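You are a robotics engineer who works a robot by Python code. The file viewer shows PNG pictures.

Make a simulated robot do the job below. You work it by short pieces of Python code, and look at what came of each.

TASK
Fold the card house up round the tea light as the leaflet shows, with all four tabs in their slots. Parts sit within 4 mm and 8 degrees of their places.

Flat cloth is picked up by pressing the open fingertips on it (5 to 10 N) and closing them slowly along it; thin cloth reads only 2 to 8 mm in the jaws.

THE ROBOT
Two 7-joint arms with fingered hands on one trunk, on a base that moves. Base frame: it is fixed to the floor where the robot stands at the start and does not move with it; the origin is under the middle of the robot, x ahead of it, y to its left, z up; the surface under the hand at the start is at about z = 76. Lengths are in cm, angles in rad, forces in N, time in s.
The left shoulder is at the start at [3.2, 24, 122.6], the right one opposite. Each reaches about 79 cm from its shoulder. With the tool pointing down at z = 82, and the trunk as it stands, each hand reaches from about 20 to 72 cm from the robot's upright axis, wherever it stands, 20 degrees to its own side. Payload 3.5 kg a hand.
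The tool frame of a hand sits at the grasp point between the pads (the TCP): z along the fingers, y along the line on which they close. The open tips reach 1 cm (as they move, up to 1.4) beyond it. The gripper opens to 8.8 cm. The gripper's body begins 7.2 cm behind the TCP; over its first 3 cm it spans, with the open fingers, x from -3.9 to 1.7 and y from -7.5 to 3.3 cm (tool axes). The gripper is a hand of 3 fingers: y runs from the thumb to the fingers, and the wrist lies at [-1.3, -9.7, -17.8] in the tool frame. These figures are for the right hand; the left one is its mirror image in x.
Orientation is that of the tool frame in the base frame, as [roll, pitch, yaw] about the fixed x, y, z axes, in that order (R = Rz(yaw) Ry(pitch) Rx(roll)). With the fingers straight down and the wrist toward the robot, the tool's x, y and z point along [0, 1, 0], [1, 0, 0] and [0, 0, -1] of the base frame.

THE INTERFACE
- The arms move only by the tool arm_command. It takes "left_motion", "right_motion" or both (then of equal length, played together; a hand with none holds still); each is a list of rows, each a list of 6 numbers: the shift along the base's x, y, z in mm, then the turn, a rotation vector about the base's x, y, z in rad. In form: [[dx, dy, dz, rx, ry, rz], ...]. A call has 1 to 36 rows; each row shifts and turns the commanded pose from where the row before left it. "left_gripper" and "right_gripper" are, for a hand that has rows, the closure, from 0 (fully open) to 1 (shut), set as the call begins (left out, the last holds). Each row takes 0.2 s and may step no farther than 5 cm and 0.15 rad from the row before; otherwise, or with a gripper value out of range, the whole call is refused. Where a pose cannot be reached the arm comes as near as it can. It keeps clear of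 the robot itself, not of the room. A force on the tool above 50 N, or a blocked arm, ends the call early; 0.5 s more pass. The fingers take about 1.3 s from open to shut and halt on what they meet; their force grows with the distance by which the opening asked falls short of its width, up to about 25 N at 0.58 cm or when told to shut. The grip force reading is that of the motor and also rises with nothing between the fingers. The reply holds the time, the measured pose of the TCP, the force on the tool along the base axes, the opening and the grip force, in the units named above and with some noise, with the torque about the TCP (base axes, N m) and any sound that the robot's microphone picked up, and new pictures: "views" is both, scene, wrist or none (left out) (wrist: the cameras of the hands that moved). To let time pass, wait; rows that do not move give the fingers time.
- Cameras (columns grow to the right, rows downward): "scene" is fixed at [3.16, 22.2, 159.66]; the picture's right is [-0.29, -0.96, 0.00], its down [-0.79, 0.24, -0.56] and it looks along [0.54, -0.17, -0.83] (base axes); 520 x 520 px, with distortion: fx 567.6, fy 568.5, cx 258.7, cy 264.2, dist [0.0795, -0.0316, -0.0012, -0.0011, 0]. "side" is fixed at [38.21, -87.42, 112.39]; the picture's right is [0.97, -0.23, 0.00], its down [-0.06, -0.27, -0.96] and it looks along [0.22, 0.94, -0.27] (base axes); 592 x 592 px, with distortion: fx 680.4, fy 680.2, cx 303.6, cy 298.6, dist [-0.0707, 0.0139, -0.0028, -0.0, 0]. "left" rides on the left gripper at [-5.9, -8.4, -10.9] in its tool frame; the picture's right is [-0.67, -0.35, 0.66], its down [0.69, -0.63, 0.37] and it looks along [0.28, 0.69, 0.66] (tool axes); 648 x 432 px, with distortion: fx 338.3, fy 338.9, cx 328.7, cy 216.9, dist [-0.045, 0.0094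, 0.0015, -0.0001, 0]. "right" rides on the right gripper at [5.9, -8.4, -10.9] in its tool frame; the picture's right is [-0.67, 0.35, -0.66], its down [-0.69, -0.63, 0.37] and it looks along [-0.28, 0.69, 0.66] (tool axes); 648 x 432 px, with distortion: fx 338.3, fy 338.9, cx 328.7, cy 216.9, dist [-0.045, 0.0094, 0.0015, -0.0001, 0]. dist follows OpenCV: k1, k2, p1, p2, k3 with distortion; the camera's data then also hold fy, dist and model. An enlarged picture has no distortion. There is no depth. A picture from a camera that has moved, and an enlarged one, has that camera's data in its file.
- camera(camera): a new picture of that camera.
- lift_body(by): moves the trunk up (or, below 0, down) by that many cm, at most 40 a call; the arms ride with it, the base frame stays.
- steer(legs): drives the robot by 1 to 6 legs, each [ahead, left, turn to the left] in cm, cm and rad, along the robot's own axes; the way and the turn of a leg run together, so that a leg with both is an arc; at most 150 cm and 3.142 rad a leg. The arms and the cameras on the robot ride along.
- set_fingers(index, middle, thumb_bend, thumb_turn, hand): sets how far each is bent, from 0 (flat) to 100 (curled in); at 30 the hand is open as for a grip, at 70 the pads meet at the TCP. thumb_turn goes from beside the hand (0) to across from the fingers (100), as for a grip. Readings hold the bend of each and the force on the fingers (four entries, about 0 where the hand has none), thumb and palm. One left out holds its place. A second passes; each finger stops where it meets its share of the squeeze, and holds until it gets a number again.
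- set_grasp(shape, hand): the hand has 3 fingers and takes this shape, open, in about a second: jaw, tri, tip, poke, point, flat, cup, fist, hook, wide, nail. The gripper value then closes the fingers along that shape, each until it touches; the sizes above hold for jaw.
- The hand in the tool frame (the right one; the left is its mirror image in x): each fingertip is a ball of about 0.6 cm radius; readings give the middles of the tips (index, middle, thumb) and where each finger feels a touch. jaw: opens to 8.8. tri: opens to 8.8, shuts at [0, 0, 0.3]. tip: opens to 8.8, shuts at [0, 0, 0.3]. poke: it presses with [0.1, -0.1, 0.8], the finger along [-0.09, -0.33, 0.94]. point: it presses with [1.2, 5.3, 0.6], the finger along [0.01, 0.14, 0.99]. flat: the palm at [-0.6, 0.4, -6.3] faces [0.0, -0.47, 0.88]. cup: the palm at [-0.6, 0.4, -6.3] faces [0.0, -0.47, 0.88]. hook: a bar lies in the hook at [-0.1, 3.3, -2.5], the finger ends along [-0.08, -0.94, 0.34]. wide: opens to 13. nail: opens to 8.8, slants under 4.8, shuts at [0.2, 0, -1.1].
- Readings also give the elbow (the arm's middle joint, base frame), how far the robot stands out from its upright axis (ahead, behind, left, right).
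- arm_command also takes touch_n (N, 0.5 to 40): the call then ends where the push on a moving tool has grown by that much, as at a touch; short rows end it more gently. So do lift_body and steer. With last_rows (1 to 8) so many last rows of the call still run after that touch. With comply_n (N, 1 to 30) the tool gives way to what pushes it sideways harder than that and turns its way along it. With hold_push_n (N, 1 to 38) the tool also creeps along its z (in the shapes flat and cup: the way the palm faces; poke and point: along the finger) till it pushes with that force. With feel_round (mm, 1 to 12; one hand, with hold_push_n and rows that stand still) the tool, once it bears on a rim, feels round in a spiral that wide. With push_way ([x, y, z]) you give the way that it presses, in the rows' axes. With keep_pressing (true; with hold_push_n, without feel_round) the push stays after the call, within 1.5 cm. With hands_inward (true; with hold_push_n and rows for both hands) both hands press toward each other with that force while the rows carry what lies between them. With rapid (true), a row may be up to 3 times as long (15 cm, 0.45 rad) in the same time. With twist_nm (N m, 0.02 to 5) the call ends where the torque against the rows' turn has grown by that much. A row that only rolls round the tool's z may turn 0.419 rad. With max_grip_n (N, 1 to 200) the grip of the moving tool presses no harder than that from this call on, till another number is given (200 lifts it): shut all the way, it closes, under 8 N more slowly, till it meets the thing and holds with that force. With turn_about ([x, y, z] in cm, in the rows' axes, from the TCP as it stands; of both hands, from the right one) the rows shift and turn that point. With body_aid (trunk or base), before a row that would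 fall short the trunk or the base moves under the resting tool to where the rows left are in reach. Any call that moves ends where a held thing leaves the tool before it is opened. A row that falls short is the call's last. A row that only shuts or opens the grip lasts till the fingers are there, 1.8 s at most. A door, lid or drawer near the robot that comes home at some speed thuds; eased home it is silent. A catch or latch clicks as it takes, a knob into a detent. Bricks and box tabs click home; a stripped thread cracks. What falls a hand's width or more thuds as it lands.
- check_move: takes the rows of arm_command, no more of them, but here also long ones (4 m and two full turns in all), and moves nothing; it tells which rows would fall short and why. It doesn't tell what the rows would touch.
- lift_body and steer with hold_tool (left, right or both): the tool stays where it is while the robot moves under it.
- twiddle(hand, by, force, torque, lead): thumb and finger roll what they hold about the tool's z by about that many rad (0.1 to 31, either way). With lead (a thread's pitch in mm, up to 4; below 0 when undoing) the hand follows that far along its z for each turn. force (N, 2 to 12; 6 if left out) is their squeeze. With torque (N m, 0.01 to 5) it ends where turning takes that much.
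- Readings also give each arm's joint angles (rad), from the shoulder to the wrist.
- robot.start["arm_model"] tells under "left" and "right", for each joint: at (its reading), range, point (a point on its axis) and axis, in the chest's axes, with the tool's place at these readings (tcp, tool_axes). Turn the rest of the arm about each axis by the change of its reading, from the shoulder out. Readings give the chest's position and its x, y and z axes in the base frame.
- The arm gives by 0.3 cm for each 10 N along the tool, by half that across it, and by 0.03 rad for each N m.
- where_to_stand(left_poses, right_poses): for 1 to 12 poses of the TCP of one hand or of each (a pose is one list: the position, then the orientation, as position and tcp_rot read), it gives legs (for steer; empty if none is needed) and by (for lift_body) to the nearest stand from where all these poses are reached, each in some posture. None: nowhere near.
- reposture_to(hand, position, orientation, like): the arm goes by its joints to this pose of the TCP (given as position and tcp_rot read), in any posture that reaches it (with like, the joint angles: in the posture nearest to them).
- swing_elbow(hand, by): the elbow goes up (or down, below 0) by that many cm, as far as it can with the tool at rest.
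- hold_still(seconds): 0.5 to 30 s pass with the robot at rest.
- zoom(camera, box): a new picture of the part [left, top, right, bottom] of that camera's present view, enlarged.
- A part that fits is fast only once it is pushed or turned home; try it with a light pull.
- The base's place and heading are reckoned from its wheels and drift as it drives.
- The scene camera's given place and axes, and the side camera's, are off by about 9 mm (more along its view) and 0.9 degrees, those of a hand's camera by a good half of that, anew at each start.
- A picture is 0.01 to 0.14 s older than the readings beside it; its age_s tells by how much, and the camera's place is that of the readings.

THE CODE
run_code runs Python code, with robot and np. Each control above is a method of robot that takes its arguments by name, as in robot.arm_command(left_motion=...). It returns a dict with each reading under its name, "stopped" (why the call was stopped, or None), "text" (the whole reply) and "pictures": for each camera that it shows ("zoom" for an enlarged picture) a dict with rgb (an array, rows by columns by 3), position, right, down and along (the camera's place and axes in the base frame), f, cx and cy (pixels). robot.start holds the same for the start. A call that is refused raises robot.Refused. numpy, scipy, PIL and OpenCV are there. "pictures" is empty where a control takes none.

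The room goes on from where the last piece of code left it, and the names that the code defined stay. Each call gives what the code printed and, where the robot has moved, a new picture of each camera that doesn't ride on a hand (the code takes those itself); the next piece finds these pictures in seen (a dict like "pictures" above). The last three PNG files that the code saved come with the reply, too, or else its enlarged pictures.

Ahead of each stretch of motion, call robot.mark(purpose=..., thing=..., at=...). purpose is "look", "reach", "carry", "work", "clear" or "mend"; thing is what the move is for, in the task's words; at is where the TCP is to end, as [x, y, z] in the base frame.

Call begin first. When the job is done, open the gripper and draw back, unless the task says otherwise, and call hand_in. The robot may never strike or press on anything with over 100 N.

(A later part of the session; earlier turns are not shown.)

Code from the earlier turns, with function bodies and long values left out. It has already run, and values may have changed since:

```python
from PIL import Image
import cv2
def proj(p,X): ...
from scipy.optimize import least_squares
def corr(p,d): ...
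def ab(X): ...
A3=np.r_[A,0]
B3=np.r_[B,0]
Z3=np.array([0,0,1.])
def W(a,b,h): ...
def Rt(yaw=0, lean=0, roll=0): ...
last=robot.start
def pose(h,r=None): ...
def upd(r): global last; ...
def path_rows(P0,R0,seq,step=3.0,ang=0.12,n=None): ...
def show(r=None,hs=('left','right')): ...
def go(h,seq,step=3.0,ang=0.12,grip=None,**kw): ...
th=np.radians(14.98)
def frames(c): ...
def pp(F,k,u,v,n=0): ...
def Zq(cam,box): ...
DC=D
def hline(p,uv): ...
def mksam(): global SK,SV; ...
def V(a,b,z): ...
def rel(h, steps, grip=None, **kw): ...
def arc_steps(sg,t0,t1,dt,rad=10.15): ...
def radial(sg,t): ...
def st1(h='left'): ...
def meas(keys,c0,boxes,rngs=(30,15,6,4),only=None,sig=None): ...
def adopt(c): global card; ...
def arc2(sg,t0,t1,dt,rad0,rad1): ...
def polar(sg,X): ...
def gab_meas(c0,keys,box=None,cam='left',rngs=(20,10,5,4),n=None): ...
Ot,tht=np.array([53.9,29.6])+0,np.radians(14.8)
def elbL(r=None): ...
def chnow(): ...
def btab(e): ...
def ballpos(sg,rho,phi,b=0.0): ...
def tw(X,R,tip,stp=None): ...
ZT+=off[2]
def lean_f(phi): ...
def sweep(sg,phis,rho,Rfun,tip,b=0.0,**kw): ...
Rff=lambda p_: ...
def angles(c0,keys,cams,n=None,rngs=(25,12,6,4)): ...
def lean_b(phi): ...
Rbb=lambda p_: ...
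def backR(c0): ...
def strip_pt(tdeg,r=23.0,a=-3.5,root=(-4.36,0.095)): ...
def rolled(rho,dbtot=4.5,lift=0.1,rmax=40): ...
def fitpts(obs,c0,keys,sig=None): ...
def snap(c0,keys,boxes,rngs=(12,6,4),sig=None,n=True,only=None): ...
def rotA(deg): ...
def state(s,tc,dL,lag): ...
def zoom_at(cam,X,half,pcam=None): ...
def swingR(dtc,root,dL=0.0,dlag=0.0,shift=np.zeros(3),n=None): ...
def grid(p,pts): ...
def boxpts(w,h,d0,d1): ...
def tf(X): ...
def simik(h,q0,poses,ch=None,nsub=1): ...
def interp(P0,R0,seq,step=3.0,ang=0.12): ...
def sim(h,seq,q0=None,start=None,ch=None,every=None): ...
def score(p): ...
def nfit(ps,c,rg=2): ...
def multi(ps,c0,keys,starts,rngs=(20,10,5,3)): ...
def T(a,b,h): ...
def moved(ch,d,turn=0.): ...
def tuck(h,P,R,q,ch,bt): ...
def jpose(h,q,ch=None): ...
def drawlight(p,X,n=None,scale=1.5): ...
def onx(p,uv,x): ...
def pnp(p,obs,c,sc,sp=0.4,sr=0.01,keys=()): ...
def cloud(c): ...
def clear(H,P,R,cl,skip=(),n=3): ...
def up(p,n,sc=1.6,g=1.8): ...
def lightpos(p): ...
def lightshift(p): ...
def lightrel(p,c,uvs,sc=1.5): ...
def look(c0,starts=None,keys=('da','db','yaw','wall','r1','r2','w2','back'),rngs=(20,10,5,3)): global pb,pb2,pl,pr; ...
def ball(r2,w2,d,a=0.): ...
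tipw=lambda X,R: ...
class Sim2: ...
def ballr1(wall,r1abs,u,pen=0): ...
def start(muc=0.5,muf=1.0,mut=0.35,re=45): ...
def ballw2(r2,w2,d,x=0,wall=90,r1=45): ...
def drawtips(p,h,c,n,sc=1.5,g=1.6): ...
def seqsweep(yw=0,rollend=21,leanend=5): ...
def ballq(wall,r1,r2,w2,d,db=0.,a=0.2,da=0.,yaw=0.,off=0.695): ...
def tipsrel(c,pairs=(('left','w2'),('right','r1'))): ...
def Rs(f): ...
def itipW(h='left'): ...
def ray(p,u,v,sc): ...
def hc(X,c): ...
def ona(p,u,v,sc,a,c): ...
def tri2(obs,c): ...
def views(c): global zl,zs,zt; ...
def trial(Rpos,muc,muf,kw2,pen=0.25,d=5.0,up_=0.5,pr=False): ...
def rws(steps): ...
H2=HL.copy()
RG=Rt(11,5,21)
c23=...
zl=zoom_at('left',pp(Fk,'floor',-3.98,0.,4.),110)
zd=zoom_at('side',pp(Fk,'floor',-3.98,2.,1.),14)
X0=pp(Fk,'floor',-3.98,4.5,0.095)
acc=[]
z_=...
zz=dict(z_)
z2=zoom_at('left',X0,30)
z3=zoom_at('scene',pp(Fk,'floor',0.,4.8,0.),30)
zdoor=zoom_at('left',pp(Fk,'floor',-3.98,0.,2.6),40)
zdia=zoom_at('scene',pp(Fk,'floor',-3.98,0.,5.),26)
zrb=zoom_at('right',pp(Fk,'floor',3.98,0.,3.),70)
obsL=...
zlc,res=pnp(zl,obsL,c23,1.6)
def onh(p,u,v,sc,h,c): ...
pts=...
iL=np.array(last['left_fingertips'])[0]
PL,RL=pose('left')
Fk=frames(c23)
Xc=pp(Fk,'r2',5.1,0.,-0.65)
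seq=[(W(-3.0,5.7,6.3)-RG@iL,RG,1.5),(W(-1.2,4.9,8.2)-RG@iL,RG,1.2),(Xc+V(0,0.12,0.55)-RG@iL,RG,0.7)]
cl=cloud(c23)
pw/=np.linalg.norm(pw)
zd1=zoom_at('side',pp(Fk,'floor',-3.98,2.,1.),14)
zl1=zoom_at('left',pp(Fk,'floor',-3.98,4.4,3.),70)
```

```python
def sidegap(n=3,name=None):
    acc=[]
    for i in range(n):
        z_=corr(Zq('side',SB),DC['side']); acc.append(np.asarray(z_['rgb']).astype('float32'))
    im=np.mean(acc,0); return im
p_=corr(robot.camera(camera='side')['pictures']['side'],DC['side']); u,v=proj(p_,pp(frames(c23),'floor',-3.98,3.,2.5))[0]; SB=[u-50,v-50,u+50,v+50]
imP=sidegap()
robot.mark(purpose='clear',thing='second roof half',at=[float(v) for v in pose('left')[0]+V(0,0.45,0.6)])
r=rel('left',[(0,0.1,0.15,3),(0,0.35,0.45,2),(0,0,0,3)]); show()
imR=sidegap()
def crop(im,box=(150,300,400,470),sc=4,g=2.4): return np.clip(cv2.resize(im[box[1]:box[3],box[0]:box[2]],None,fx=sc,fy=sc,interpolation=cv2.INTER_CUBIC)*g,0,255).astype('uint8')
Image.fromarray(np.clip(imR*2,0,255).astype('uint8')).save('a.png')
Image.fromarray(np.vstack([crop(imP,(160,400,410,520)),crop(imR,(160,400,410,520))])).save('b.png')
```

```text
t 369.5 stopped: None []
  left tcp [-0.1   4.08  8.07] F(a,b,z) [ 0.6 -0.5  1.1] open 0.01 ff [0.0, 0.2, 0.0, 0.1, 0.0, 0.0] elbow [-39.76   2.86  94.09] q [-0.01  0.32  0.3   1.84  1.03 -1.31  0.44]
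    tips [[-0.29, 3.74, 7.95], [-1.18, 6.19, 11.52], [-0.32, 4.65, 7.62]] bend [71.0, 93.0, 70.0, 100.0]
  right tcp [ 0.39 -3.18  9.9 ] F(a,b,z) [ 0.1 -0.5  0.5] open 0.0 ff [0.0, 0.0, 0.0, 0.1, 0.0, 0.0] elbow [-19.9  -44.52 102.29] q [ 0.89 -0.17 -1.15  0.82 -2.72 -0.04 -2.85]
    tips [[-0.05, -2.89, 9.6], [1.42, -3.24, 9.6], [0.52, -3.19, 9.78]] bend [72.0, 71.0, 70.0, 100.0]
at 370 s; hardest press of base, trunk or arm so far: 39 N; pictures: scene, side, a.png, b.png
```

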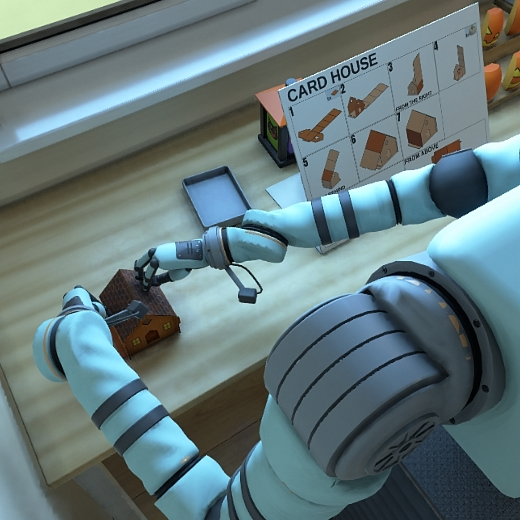

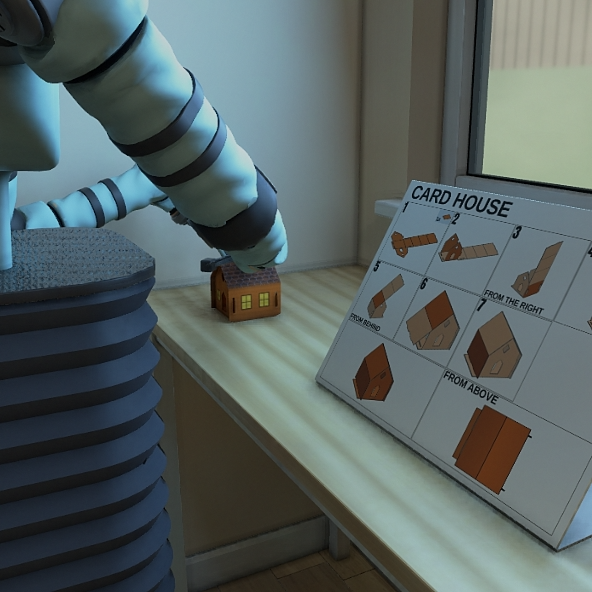

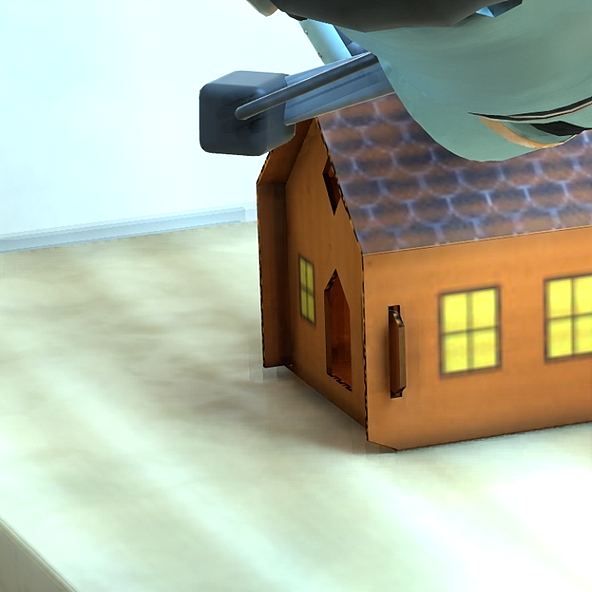

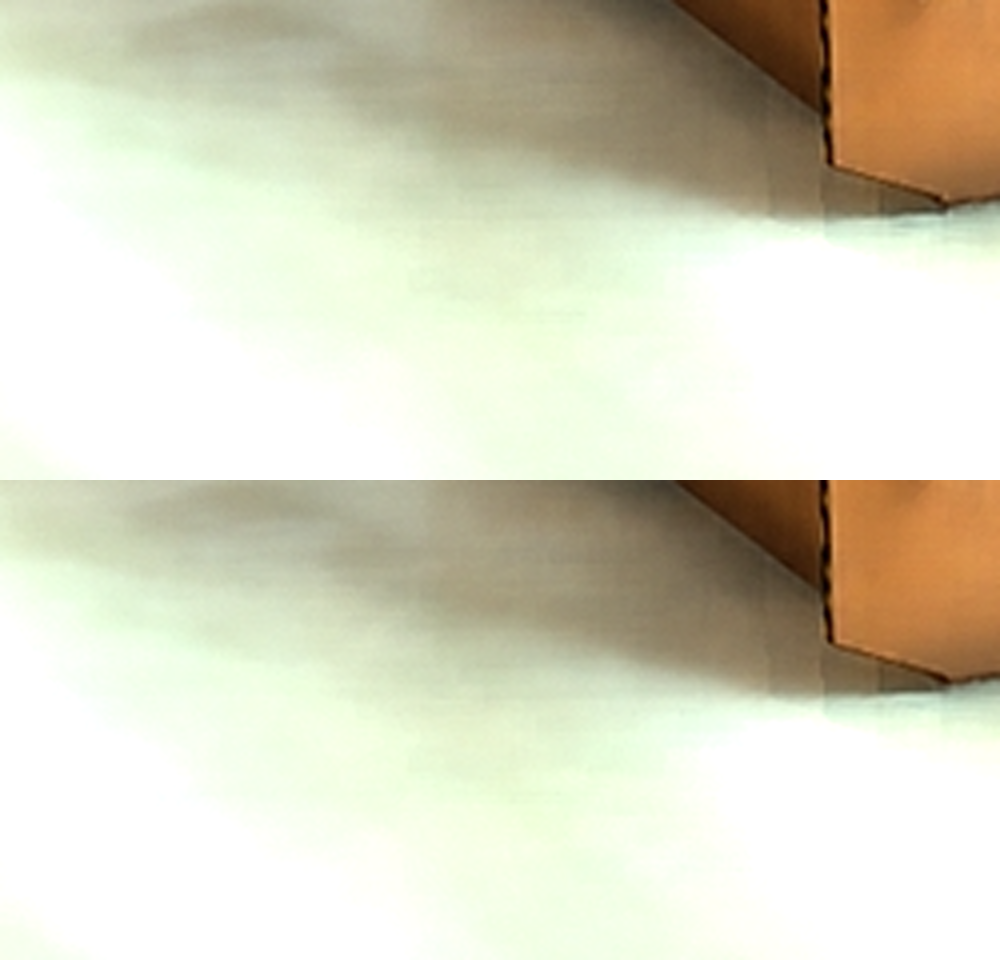

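```python
bx=(245,335,365,395)
Image.fromarray(np.vstack([crop(imP,bx,8),crop(imR,bx,8)])).save('b.png')
def shift(im0,im1,box):
    a=cv2.cvtColor(im0.astype('float32'),cv2.COLOR_RGB2GRAY); b=cv2.cvtColor(im1.astype('float32'),cv2.COLOR_RGB2GRAY)
    yy,xx=np.mgrid[box[1]:box[3],box[0]:box[2]].astype('float32'); t=a[box[1]:box[3],box[0]:box[2]]
    from scipy.ndimage import map_coordinates
    f=lambda x:(map_coordinates(b,[yy+x[1],xx+x[0]],order=3)*x[2]-t).ravel()
    return np.round(least_squares(f,[0.01,0.01,1],diff_step=None,x_scale=[1,1,.1],method='lm',ftol=1e-10).x[:2],2)
def shift(im0,im1,box):
    from scipy.ndimage import map_coordinates
    a=im0.mean(2).astype(float); b=im1.mean(2).astype(float); yy,xx=np.mgrid[box[1]:box[3],box[0]:box[2]].astype(float); t=a[box[1]:box[3],box[0]:box[2]]
    return np.round(least_squares(lambda x:(map_coordinates(b,[yy+x[1],xx+x[0]],order=1)*x[2]-t).ravel(),[0.3,-0.3,1]).x[:2],2)
BX={'foot':(257,356,277,374),'gable window':(297,255,319,328),'door sill':(326,365,354,392),'P3':(252,172,272,194),'slot':(385,300,410,400),'eave1':(355,240,385,262)}
for k,b_ in BX.items(): print(k,shift(imP,imR,b_))
zq=corr(Zq('side',SB),DC['side']); X0=pp(frames(c23),'floor',-3.98,4.5,0.095); print([np.round((proj(zq,X0+0.1*d)-proj(zq,X0))[0]*10,1) for d in (A3,B3,Z3)])
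zd2=zoom_at('side',pp(frames(c23),'floor',-3.98,2.,1.),14); up(zd2,'a.png',1.3,2.4)
```

```text
foot [ 0.04 -0.79]
gable window [ 0.09 -0.51]
door sill [ 0.07 -0.51]
P3 [ 0.1  -0.56]
slot [-0.   -0.56]
eave1 [ 0.   -0.53]
[array([30.1, -4.4]), array([-11.5,  -8.3]), array([ -1.1, -30.6])]
at 372 s; hardest press of base, trunk or arm so far: 39 N; pictures: b.png, a.png
```

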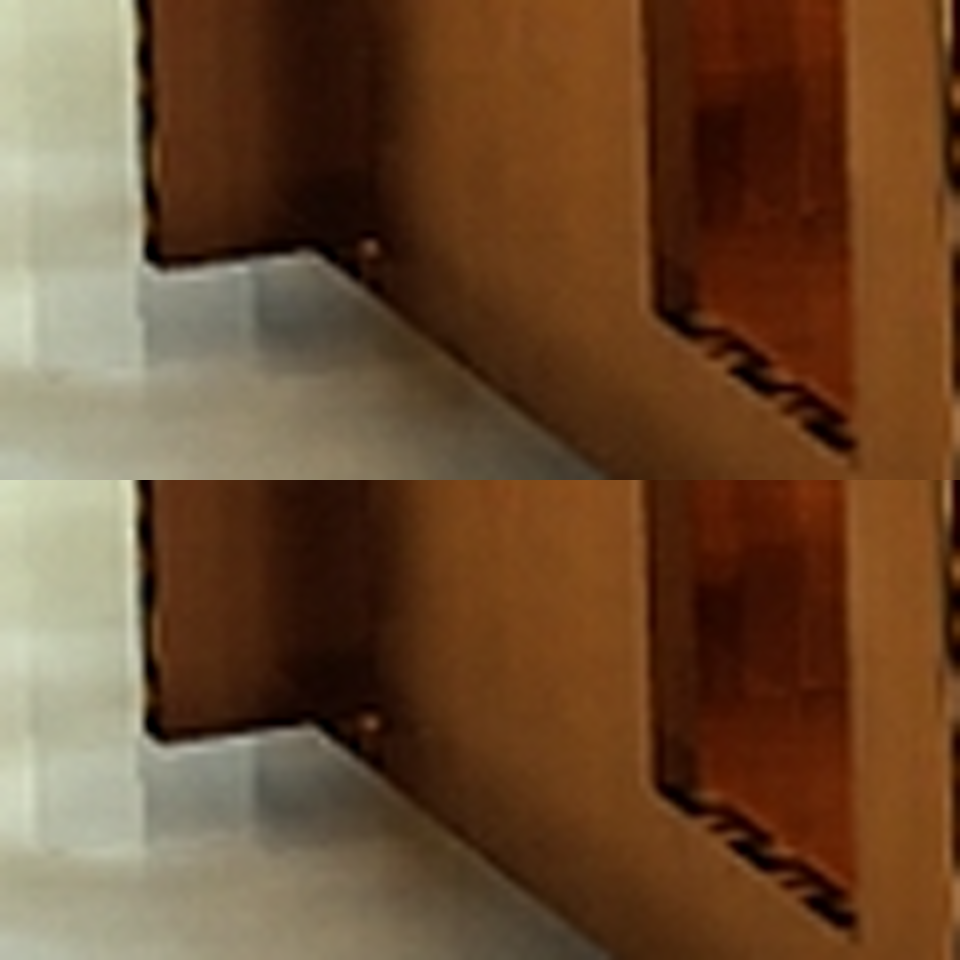

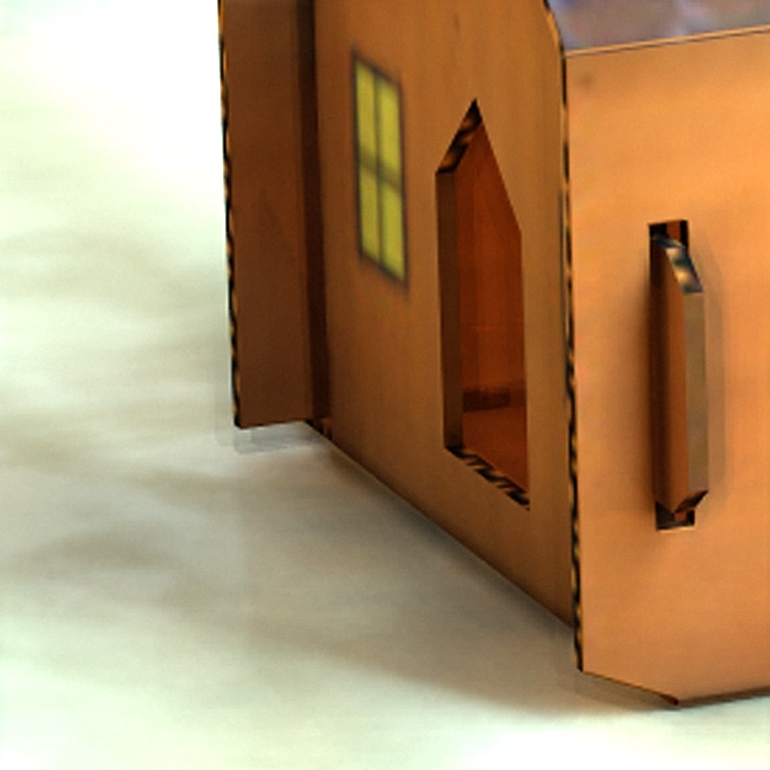

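```python
PR,RR_=pose('right')
s1=[(PR+V(0,-0.5,0.6),RR_,0.4),(PR+V(0,-4.5,4.5),RR_,1.5)]; s2=[(PR+V(-1,-10,7.0),RR_,1.2)]
sim('right',s1+s2)
print(robot.check_move(right_motion=path_rows(PR,RR_,s1+s2))['text'][:200])
robot.mark(purpose='clear',thing='card house',at=[float(v) for v in s2[-1][0]])
r=go('right',s1); show(hs=('right',)); r=go('right',s2,grip=0.0); show(hs=('right',))
im1=sidegap()
for k,b_ in BX.items(): print(k,shift(imR,im1,b_))
r=upd(robot.hold_still(seconds=8)); show(hs=())
im2=sidegap()
for k,b_ in BX.items(): print(k,shift(imR,im2,b_))
Image.fromarray(np.vstack([crop(imR,bx,8),crop(im2,bx,8)])).save('b.png')
zs=zoom_at('side',pp(frames(c23),'floor',0.,0.,5.),50); up(zs,'a.png',1.5,2.0)
```

```text
tcp [ 0.4 -3.7 10.5] q [ 0.89 -0.15 -1.14  0.86 -2.72 -0.02 -2.85] elbow_t [-19.1 -45.3  26.8] wrist_t [ -5.9 -21.4  17.8] err 0.0
  tcp [ 0.4 -7.7 14.4] q [ 0.84  0.04 -1.1   1.22 -2.78  0.2  -2.9 ] elbow_t [-18.2 -51.1  25.7] wrist_t [ -5.9 -25.4  21.7] err 0.0
  tcp [ -0.6 -13.2  16.9] q [ 0.78  0.24 -1.08  1.52 -2.8   0.32 -2.91] elbow_t [-18.3 -57.2  25.2] wrist_t [ -6.8 -30.9  24.2] err 0.0
every row is in reach
right fingertips at the last pose, as now bent (base frame): [[56.7, 16.8, 92.5], [58.2, 16.9, 92.6], [57.4, 16.7, 92.6]]
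t 376.0 stopped: None []
  right tcp [ 0.27 -7.75 14.39] F(a,b,z) [0.1 1.2 0.2] open 0.0 ff [0.0, 0.0, 0.1, 0.0, 0.0, 0.0] elbow [-19.15 -50.94 101.37] q [ 0.83  0.04 -1.09  1.24 -2.8   0.22 -2.9 ]
    tips [[-0.18, -7.45, 14.09], [1.29, -7.8, 14.09], [0.39, -7.76, 14.27]] bend [72.0, 71.0, 70.0, 100.0]
t 377.7 stopped: None []
  right tcp [ -0.52 -13.37  16.95] F(a,b,z) [-0.4  0.   0.1] open 8.64 ff [0.0, 0.0, 0.0, 0.1, 0.1, 0.0] elbow [-18.95 -57.49 101.55] q [ 0.79  0.25 -1.1   1.54 -2.86  0.32 -2.83]
    tips [[0.57, -9.71, 19.76], [1.98, -10.0, 19.87], [-2.02, -16.81, 13.6]] bend [32.0, 30.0, 31.0, 97.0]
foot [-0.06 -0.02]
gable window [-0.05 -0.05]
door sill [-0.05 -0.03]
P3 [-0.05 -0.17]
slot [-0.05 -0.02]
eave1 [-0.14 -0.  ]
t 386.4 stopped: None []
foot [-0.06 -0.02]
gable window [-0.05 -0.04]
door sill [-0.05 -0.03]
P3 [-0.05 -0.17]
slot [-0.05 -0.02]
eave1 [-0.14 -0.  ]
at 388 s; hardest press of base, trunk or arm so far: 39 N; pictures: scene, side, b.png, a.png
```

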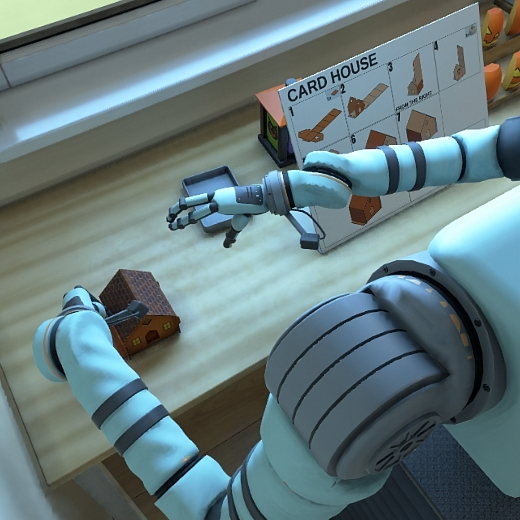

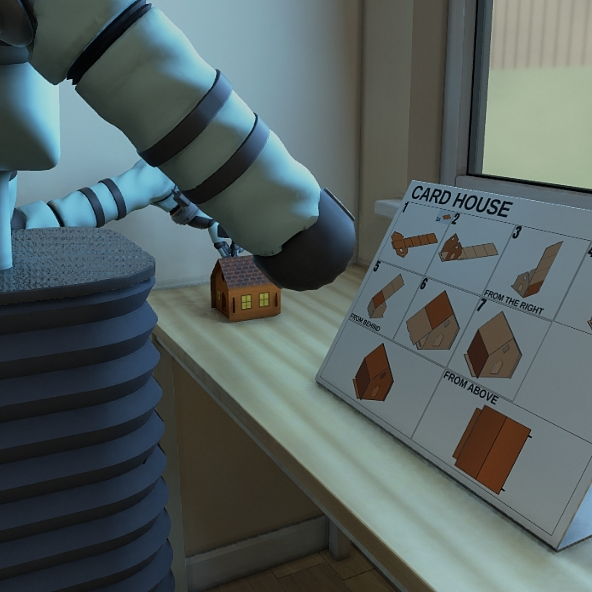

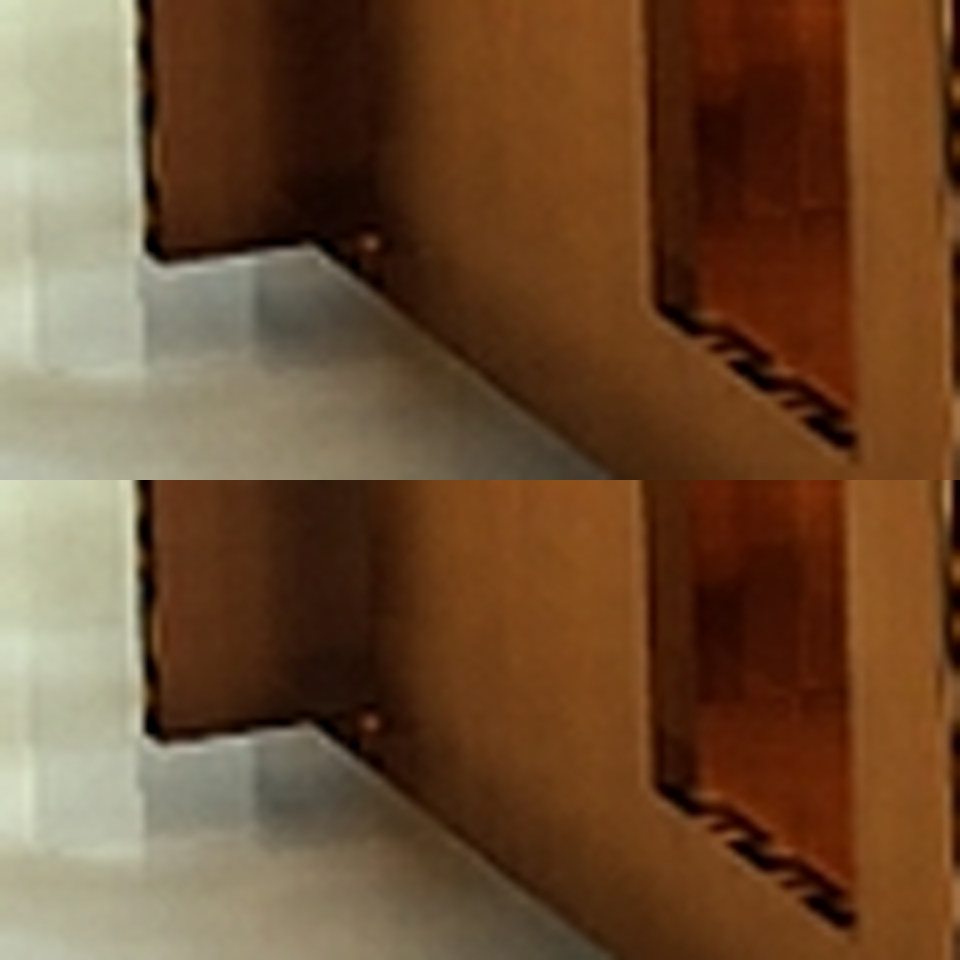

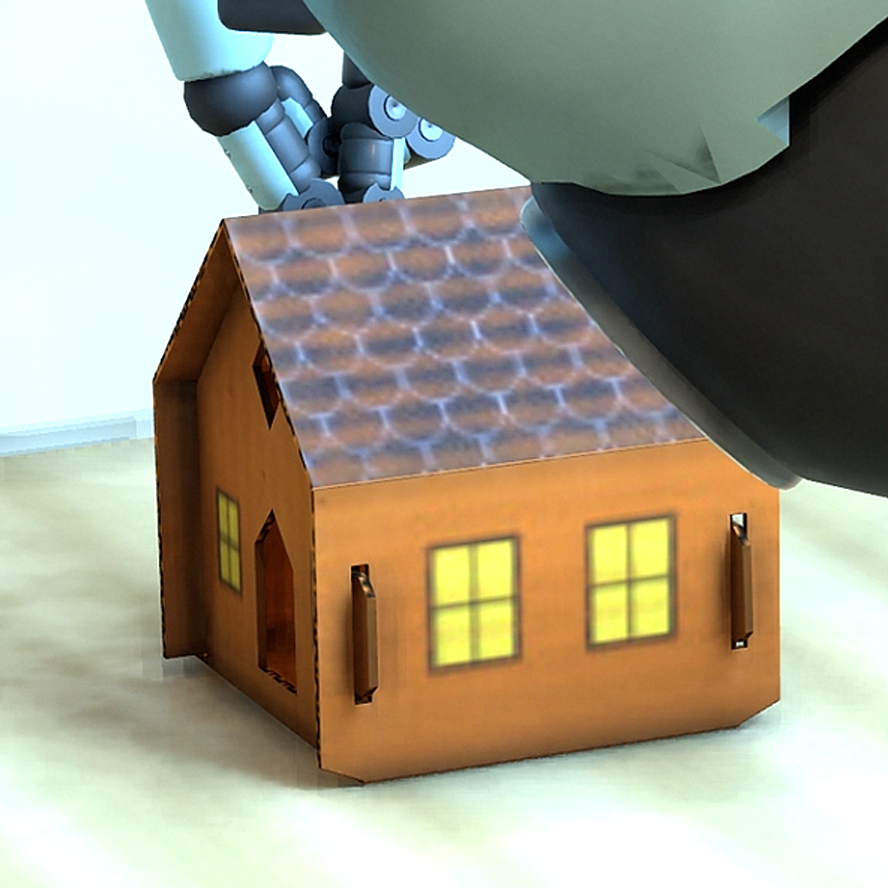

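```python
PL,RL=pose('left'); RZ=Rt(8,8,12)
s1=[(PL+V(-0.5,1.3,2.0),RL,0.9),(PL+V(-2.5,2.5,6.5),Rt(10,6,17),1.5)]; s2=[(PL+V(-7,3.0,13.0),RZ,1.3)]
sim('left',s1+s2)
print(robot.check_move(left_motion=path_rows(PL,RL,s1+s2))['text'][:200])
robot.mark(purpose='clear',thing='card house',at=[float(v) for v in s2[-1][0]])
r=go('left',s1); show(hs=()); r=go('left',s2,grip=0.0); show()
im3=sidegap()
for k,b_ in BX.items(): print(k,shift(imR,im3,b_))
c24=look({**c23,'r2':89.5,'w2':45.5},starts=[{}],keys=('da','db','yaw','wall','r1','r2','w2','front'),rngs=(6,4,3))
Fk=frames(c24); print('house in table frame',tf(Fk['floor'][0]),'yaw to table',np.round(np.degrees(th-tht)+c24['yaw'],1))
z_=zoom_at('scene',pp(Fk,'floor',0.,0.,5.),55); up(z_,'a.png',1.6,1.9)
z_=zoom_at('right',pp(Fk,'floor',0.,0.,5.),110); up(z_,'b.png',1.6,1.9)
z_=zoom_at('side',W(0,-45,15),120); up(z_,'c.png',1.6,1.6)
```

```text
tcp [-0.6  5.4 10.1] q [-0.01  0.36  0.33  1.87  1.09 -1.37  0.47] elbow_t [-39.5   3.9  18.8] wrist_t [-12.4  10.6  25.4] err 0.01
  tcp [-2.6  6.6 14.6] q [-0.05  0.43  0.37  2.03  1.14 -1.5   0.58] elbow_t [-40.8   5.8  19.7] wrist_t [-14.5  10.8  30.1] err 0.0
  tcp [-7.1  7.1 21.1] q [-0.14  0.54  0.45  2.29  1.28 -1.66  0.75] elbow_t [-43.7   9.   21.7] wrist_t [-19.2  10.1  36.7] err 0.0
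every row is in reach
left fingertips at the last pose, as now bent (base frame): [[45.6, 34.4, 96.8], [44.3, 35.8, 100.6], [45.4, 35.1, 96.6]]
t 391.6 stopped: None []
t 393.5 stopped: None []
  left tcp [-7.26  6.91 21.13] F(a,b,z) [-0.2 -0.3 -1.7] open 8.23 ff [0.0, 0.0, 0.1, 0.0, 0.1, 0.0] elbow [-44.46   9.29  97.67] q [-0.15  0.55  0.45  2.31  1.28 -1.66  0.76]
    tips [[-2.42, 7.56, 21.6], [-8.37, 8.5, 24.85], [-12.2, 6.21, 20.35]] bend [30.0, 93.0, 35.0, 98.0]
  right tcp [ -0.53 -13.34  16.96] F(a,b,z) [-0.   0.2 -0.5] open 8.63 ff [0.0, 0.0, 0.0, 0.1, 0.0, 0.1] elbow [-18.65 -57.61 101.09] q [ 0.79  0.25 -1.1   1.54 -2.86  0.32 -2.83]
    tips [[0.56, -9.68, 19.77], [1.97, -9.97, 19.88], [-2.03, -16.78, 13.61]] bend [32.0, 30.0, 31.0, 97.0]
foot [-0.06 -0.01]
gable window [-0.05 -0.02]
door sill [-0.06 -0.04]
P3 [-0.04 -0.2 ]
slot [-0.05 -0.03]
eave1 [0.   0.04]
488 {'da': 0.01, 'db': -0.61, 'yaw': -1.23, 'wall': 89.21, 'r1': 46.82, 'r2': 88.6, 'w2': 45.01, 'front': 84.84}
house in table frame [[ 0.5 -0.7  0.2]] yaw to table -0.9
at 394 s; hardest press of base, trunk or arm so far: 39 N; pictures: scene, side, a.png, b.png, c.png
```

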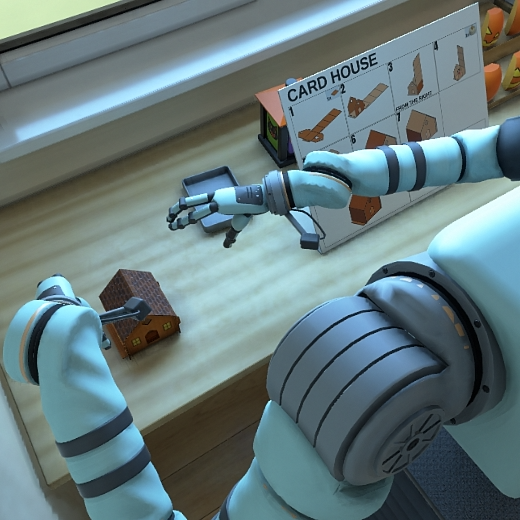

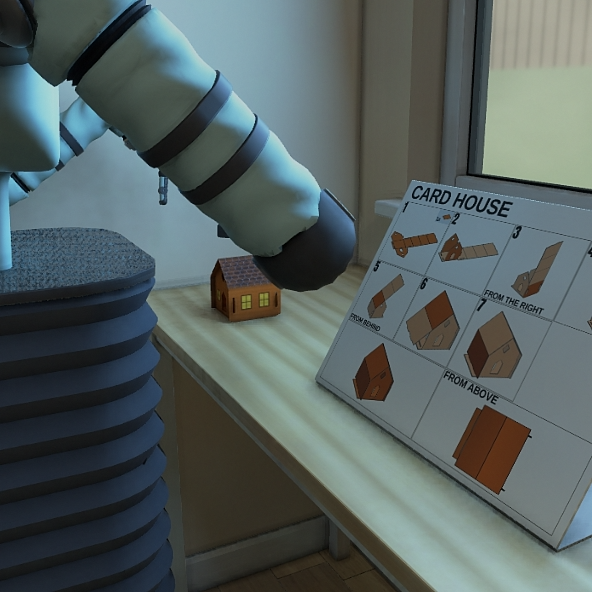

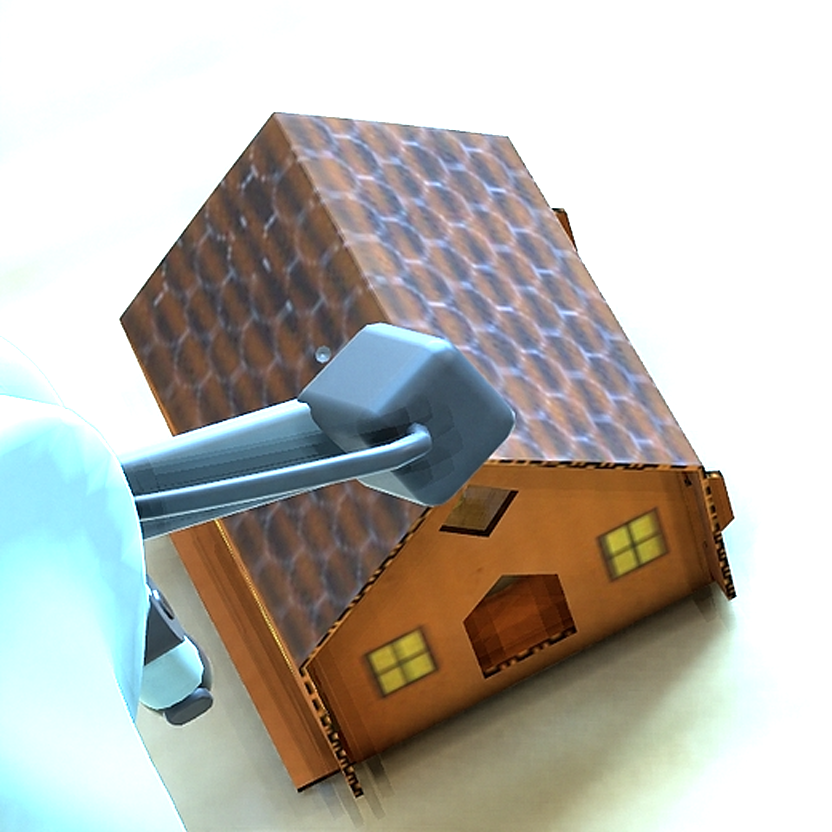

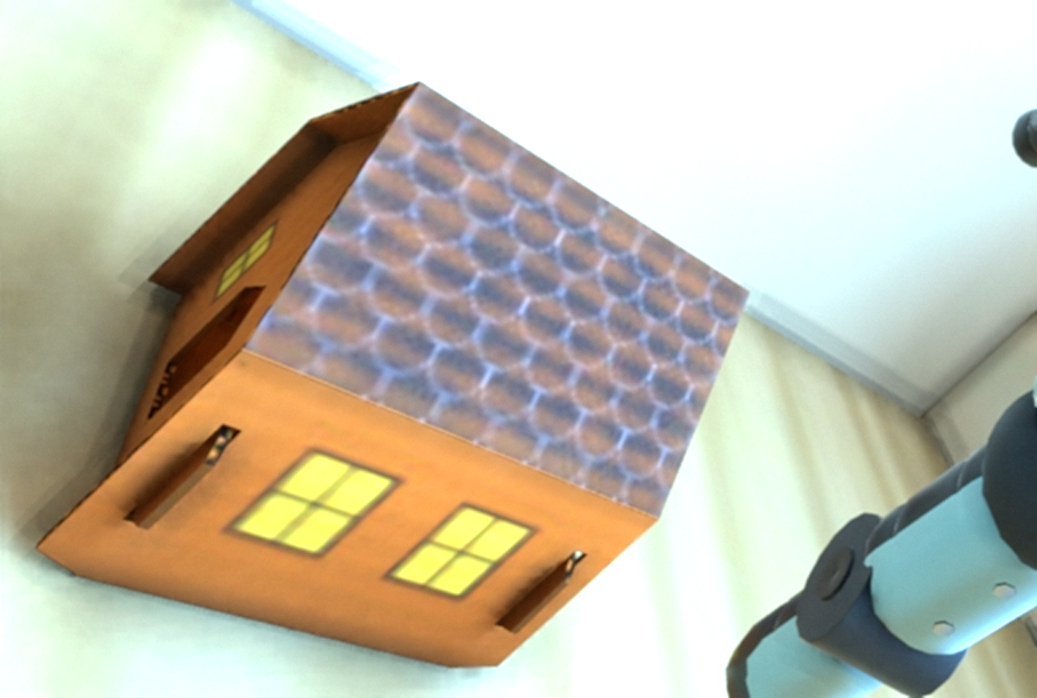

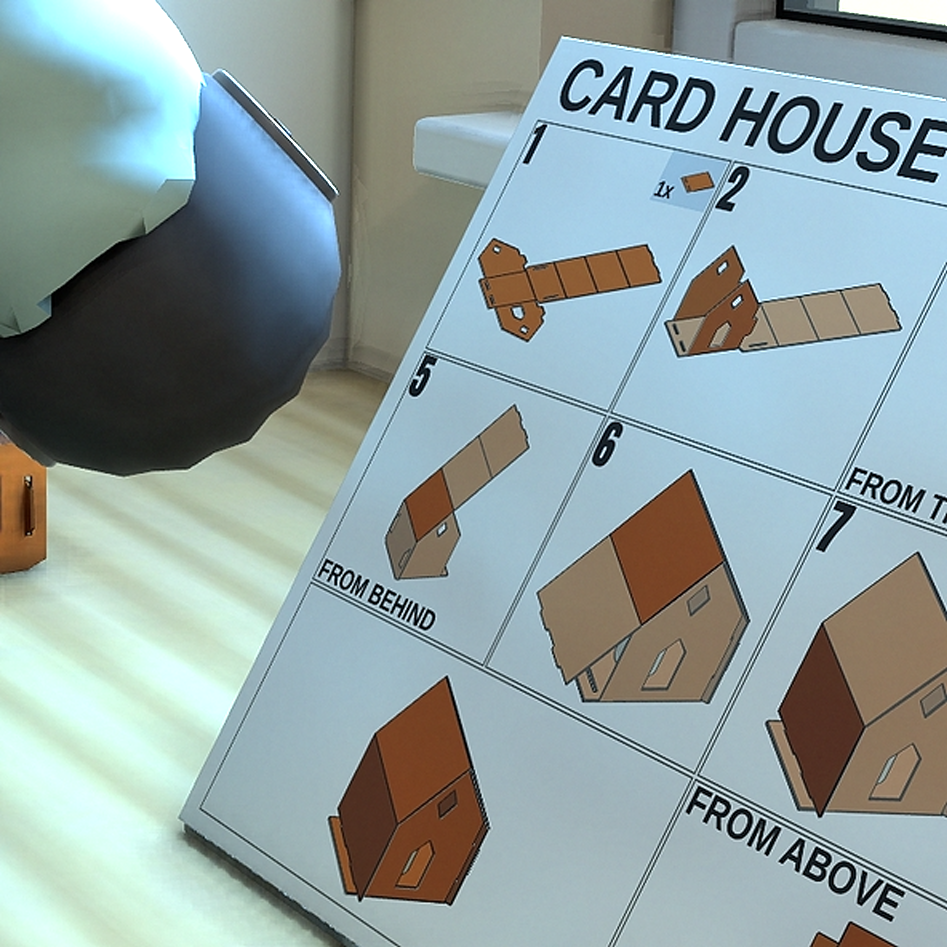

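```python
z_=zoom_at('scene',pp(frames(c23),'floor',-3.98,0.,5.),26); up(z_,'a.png',1.6,3.0)
i0=np.asarray(zdia['rgb']).astype('float32'); i1=np.asarray(z_['rgb']).astype('float32')
for k,b_ in {'door sill':(248,350,380,422),'right window':(398,190,500,292),'light edge':(268,286,296,306)}.items(): print(k,shift(i0,i1,b_))
Fk=frames(c23); print('px per cm',[np.round(np.linalg.norm(proj(z_,Fk['floor'][0]+d)-proj(z_,Fk['floor'][0])),1) for d in (A3,B3)])
zlc2,res=pnp(zl,obsL+[('r1',0.,-4.88,0.,(929,113)),('wall',0.4,-4.88,0.,(858,441)),('w2',5.88,-4.88,0.,(264,651)),('w2',0.,-4.88,0.,(137,429)),('w2',0.,4.88,-0.095,(40,70))],c23,1.6,keys=('front','wall','r2','w2'))
```

```text
door sill [ 1.41 -0.87]
right window [ 1.4  -0.84]
light edge [ 1.53 -0.79]
px per cm [np.float64(50.5), np.float64(60.8)]
rms 1.42 [ 1.3100e-01 -1.9000e-01 -1.0300e-01  1.4000e-02  0.0000e+00 -7.0000e-03
  8.9774e+01  8.9813e+01  8.9725e+01  4.4941e+01]
at 394 s; hardest press of base, trunk or arm so far: 39 N; pictures: a.png
```

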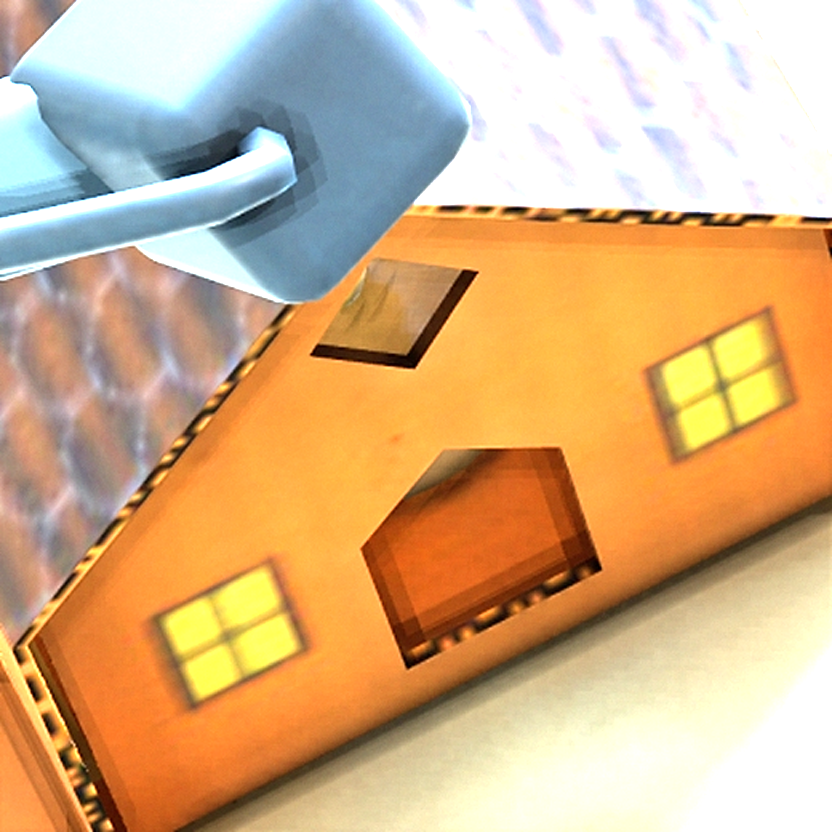

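Request:
hand_in()

```text
Handed in.
```

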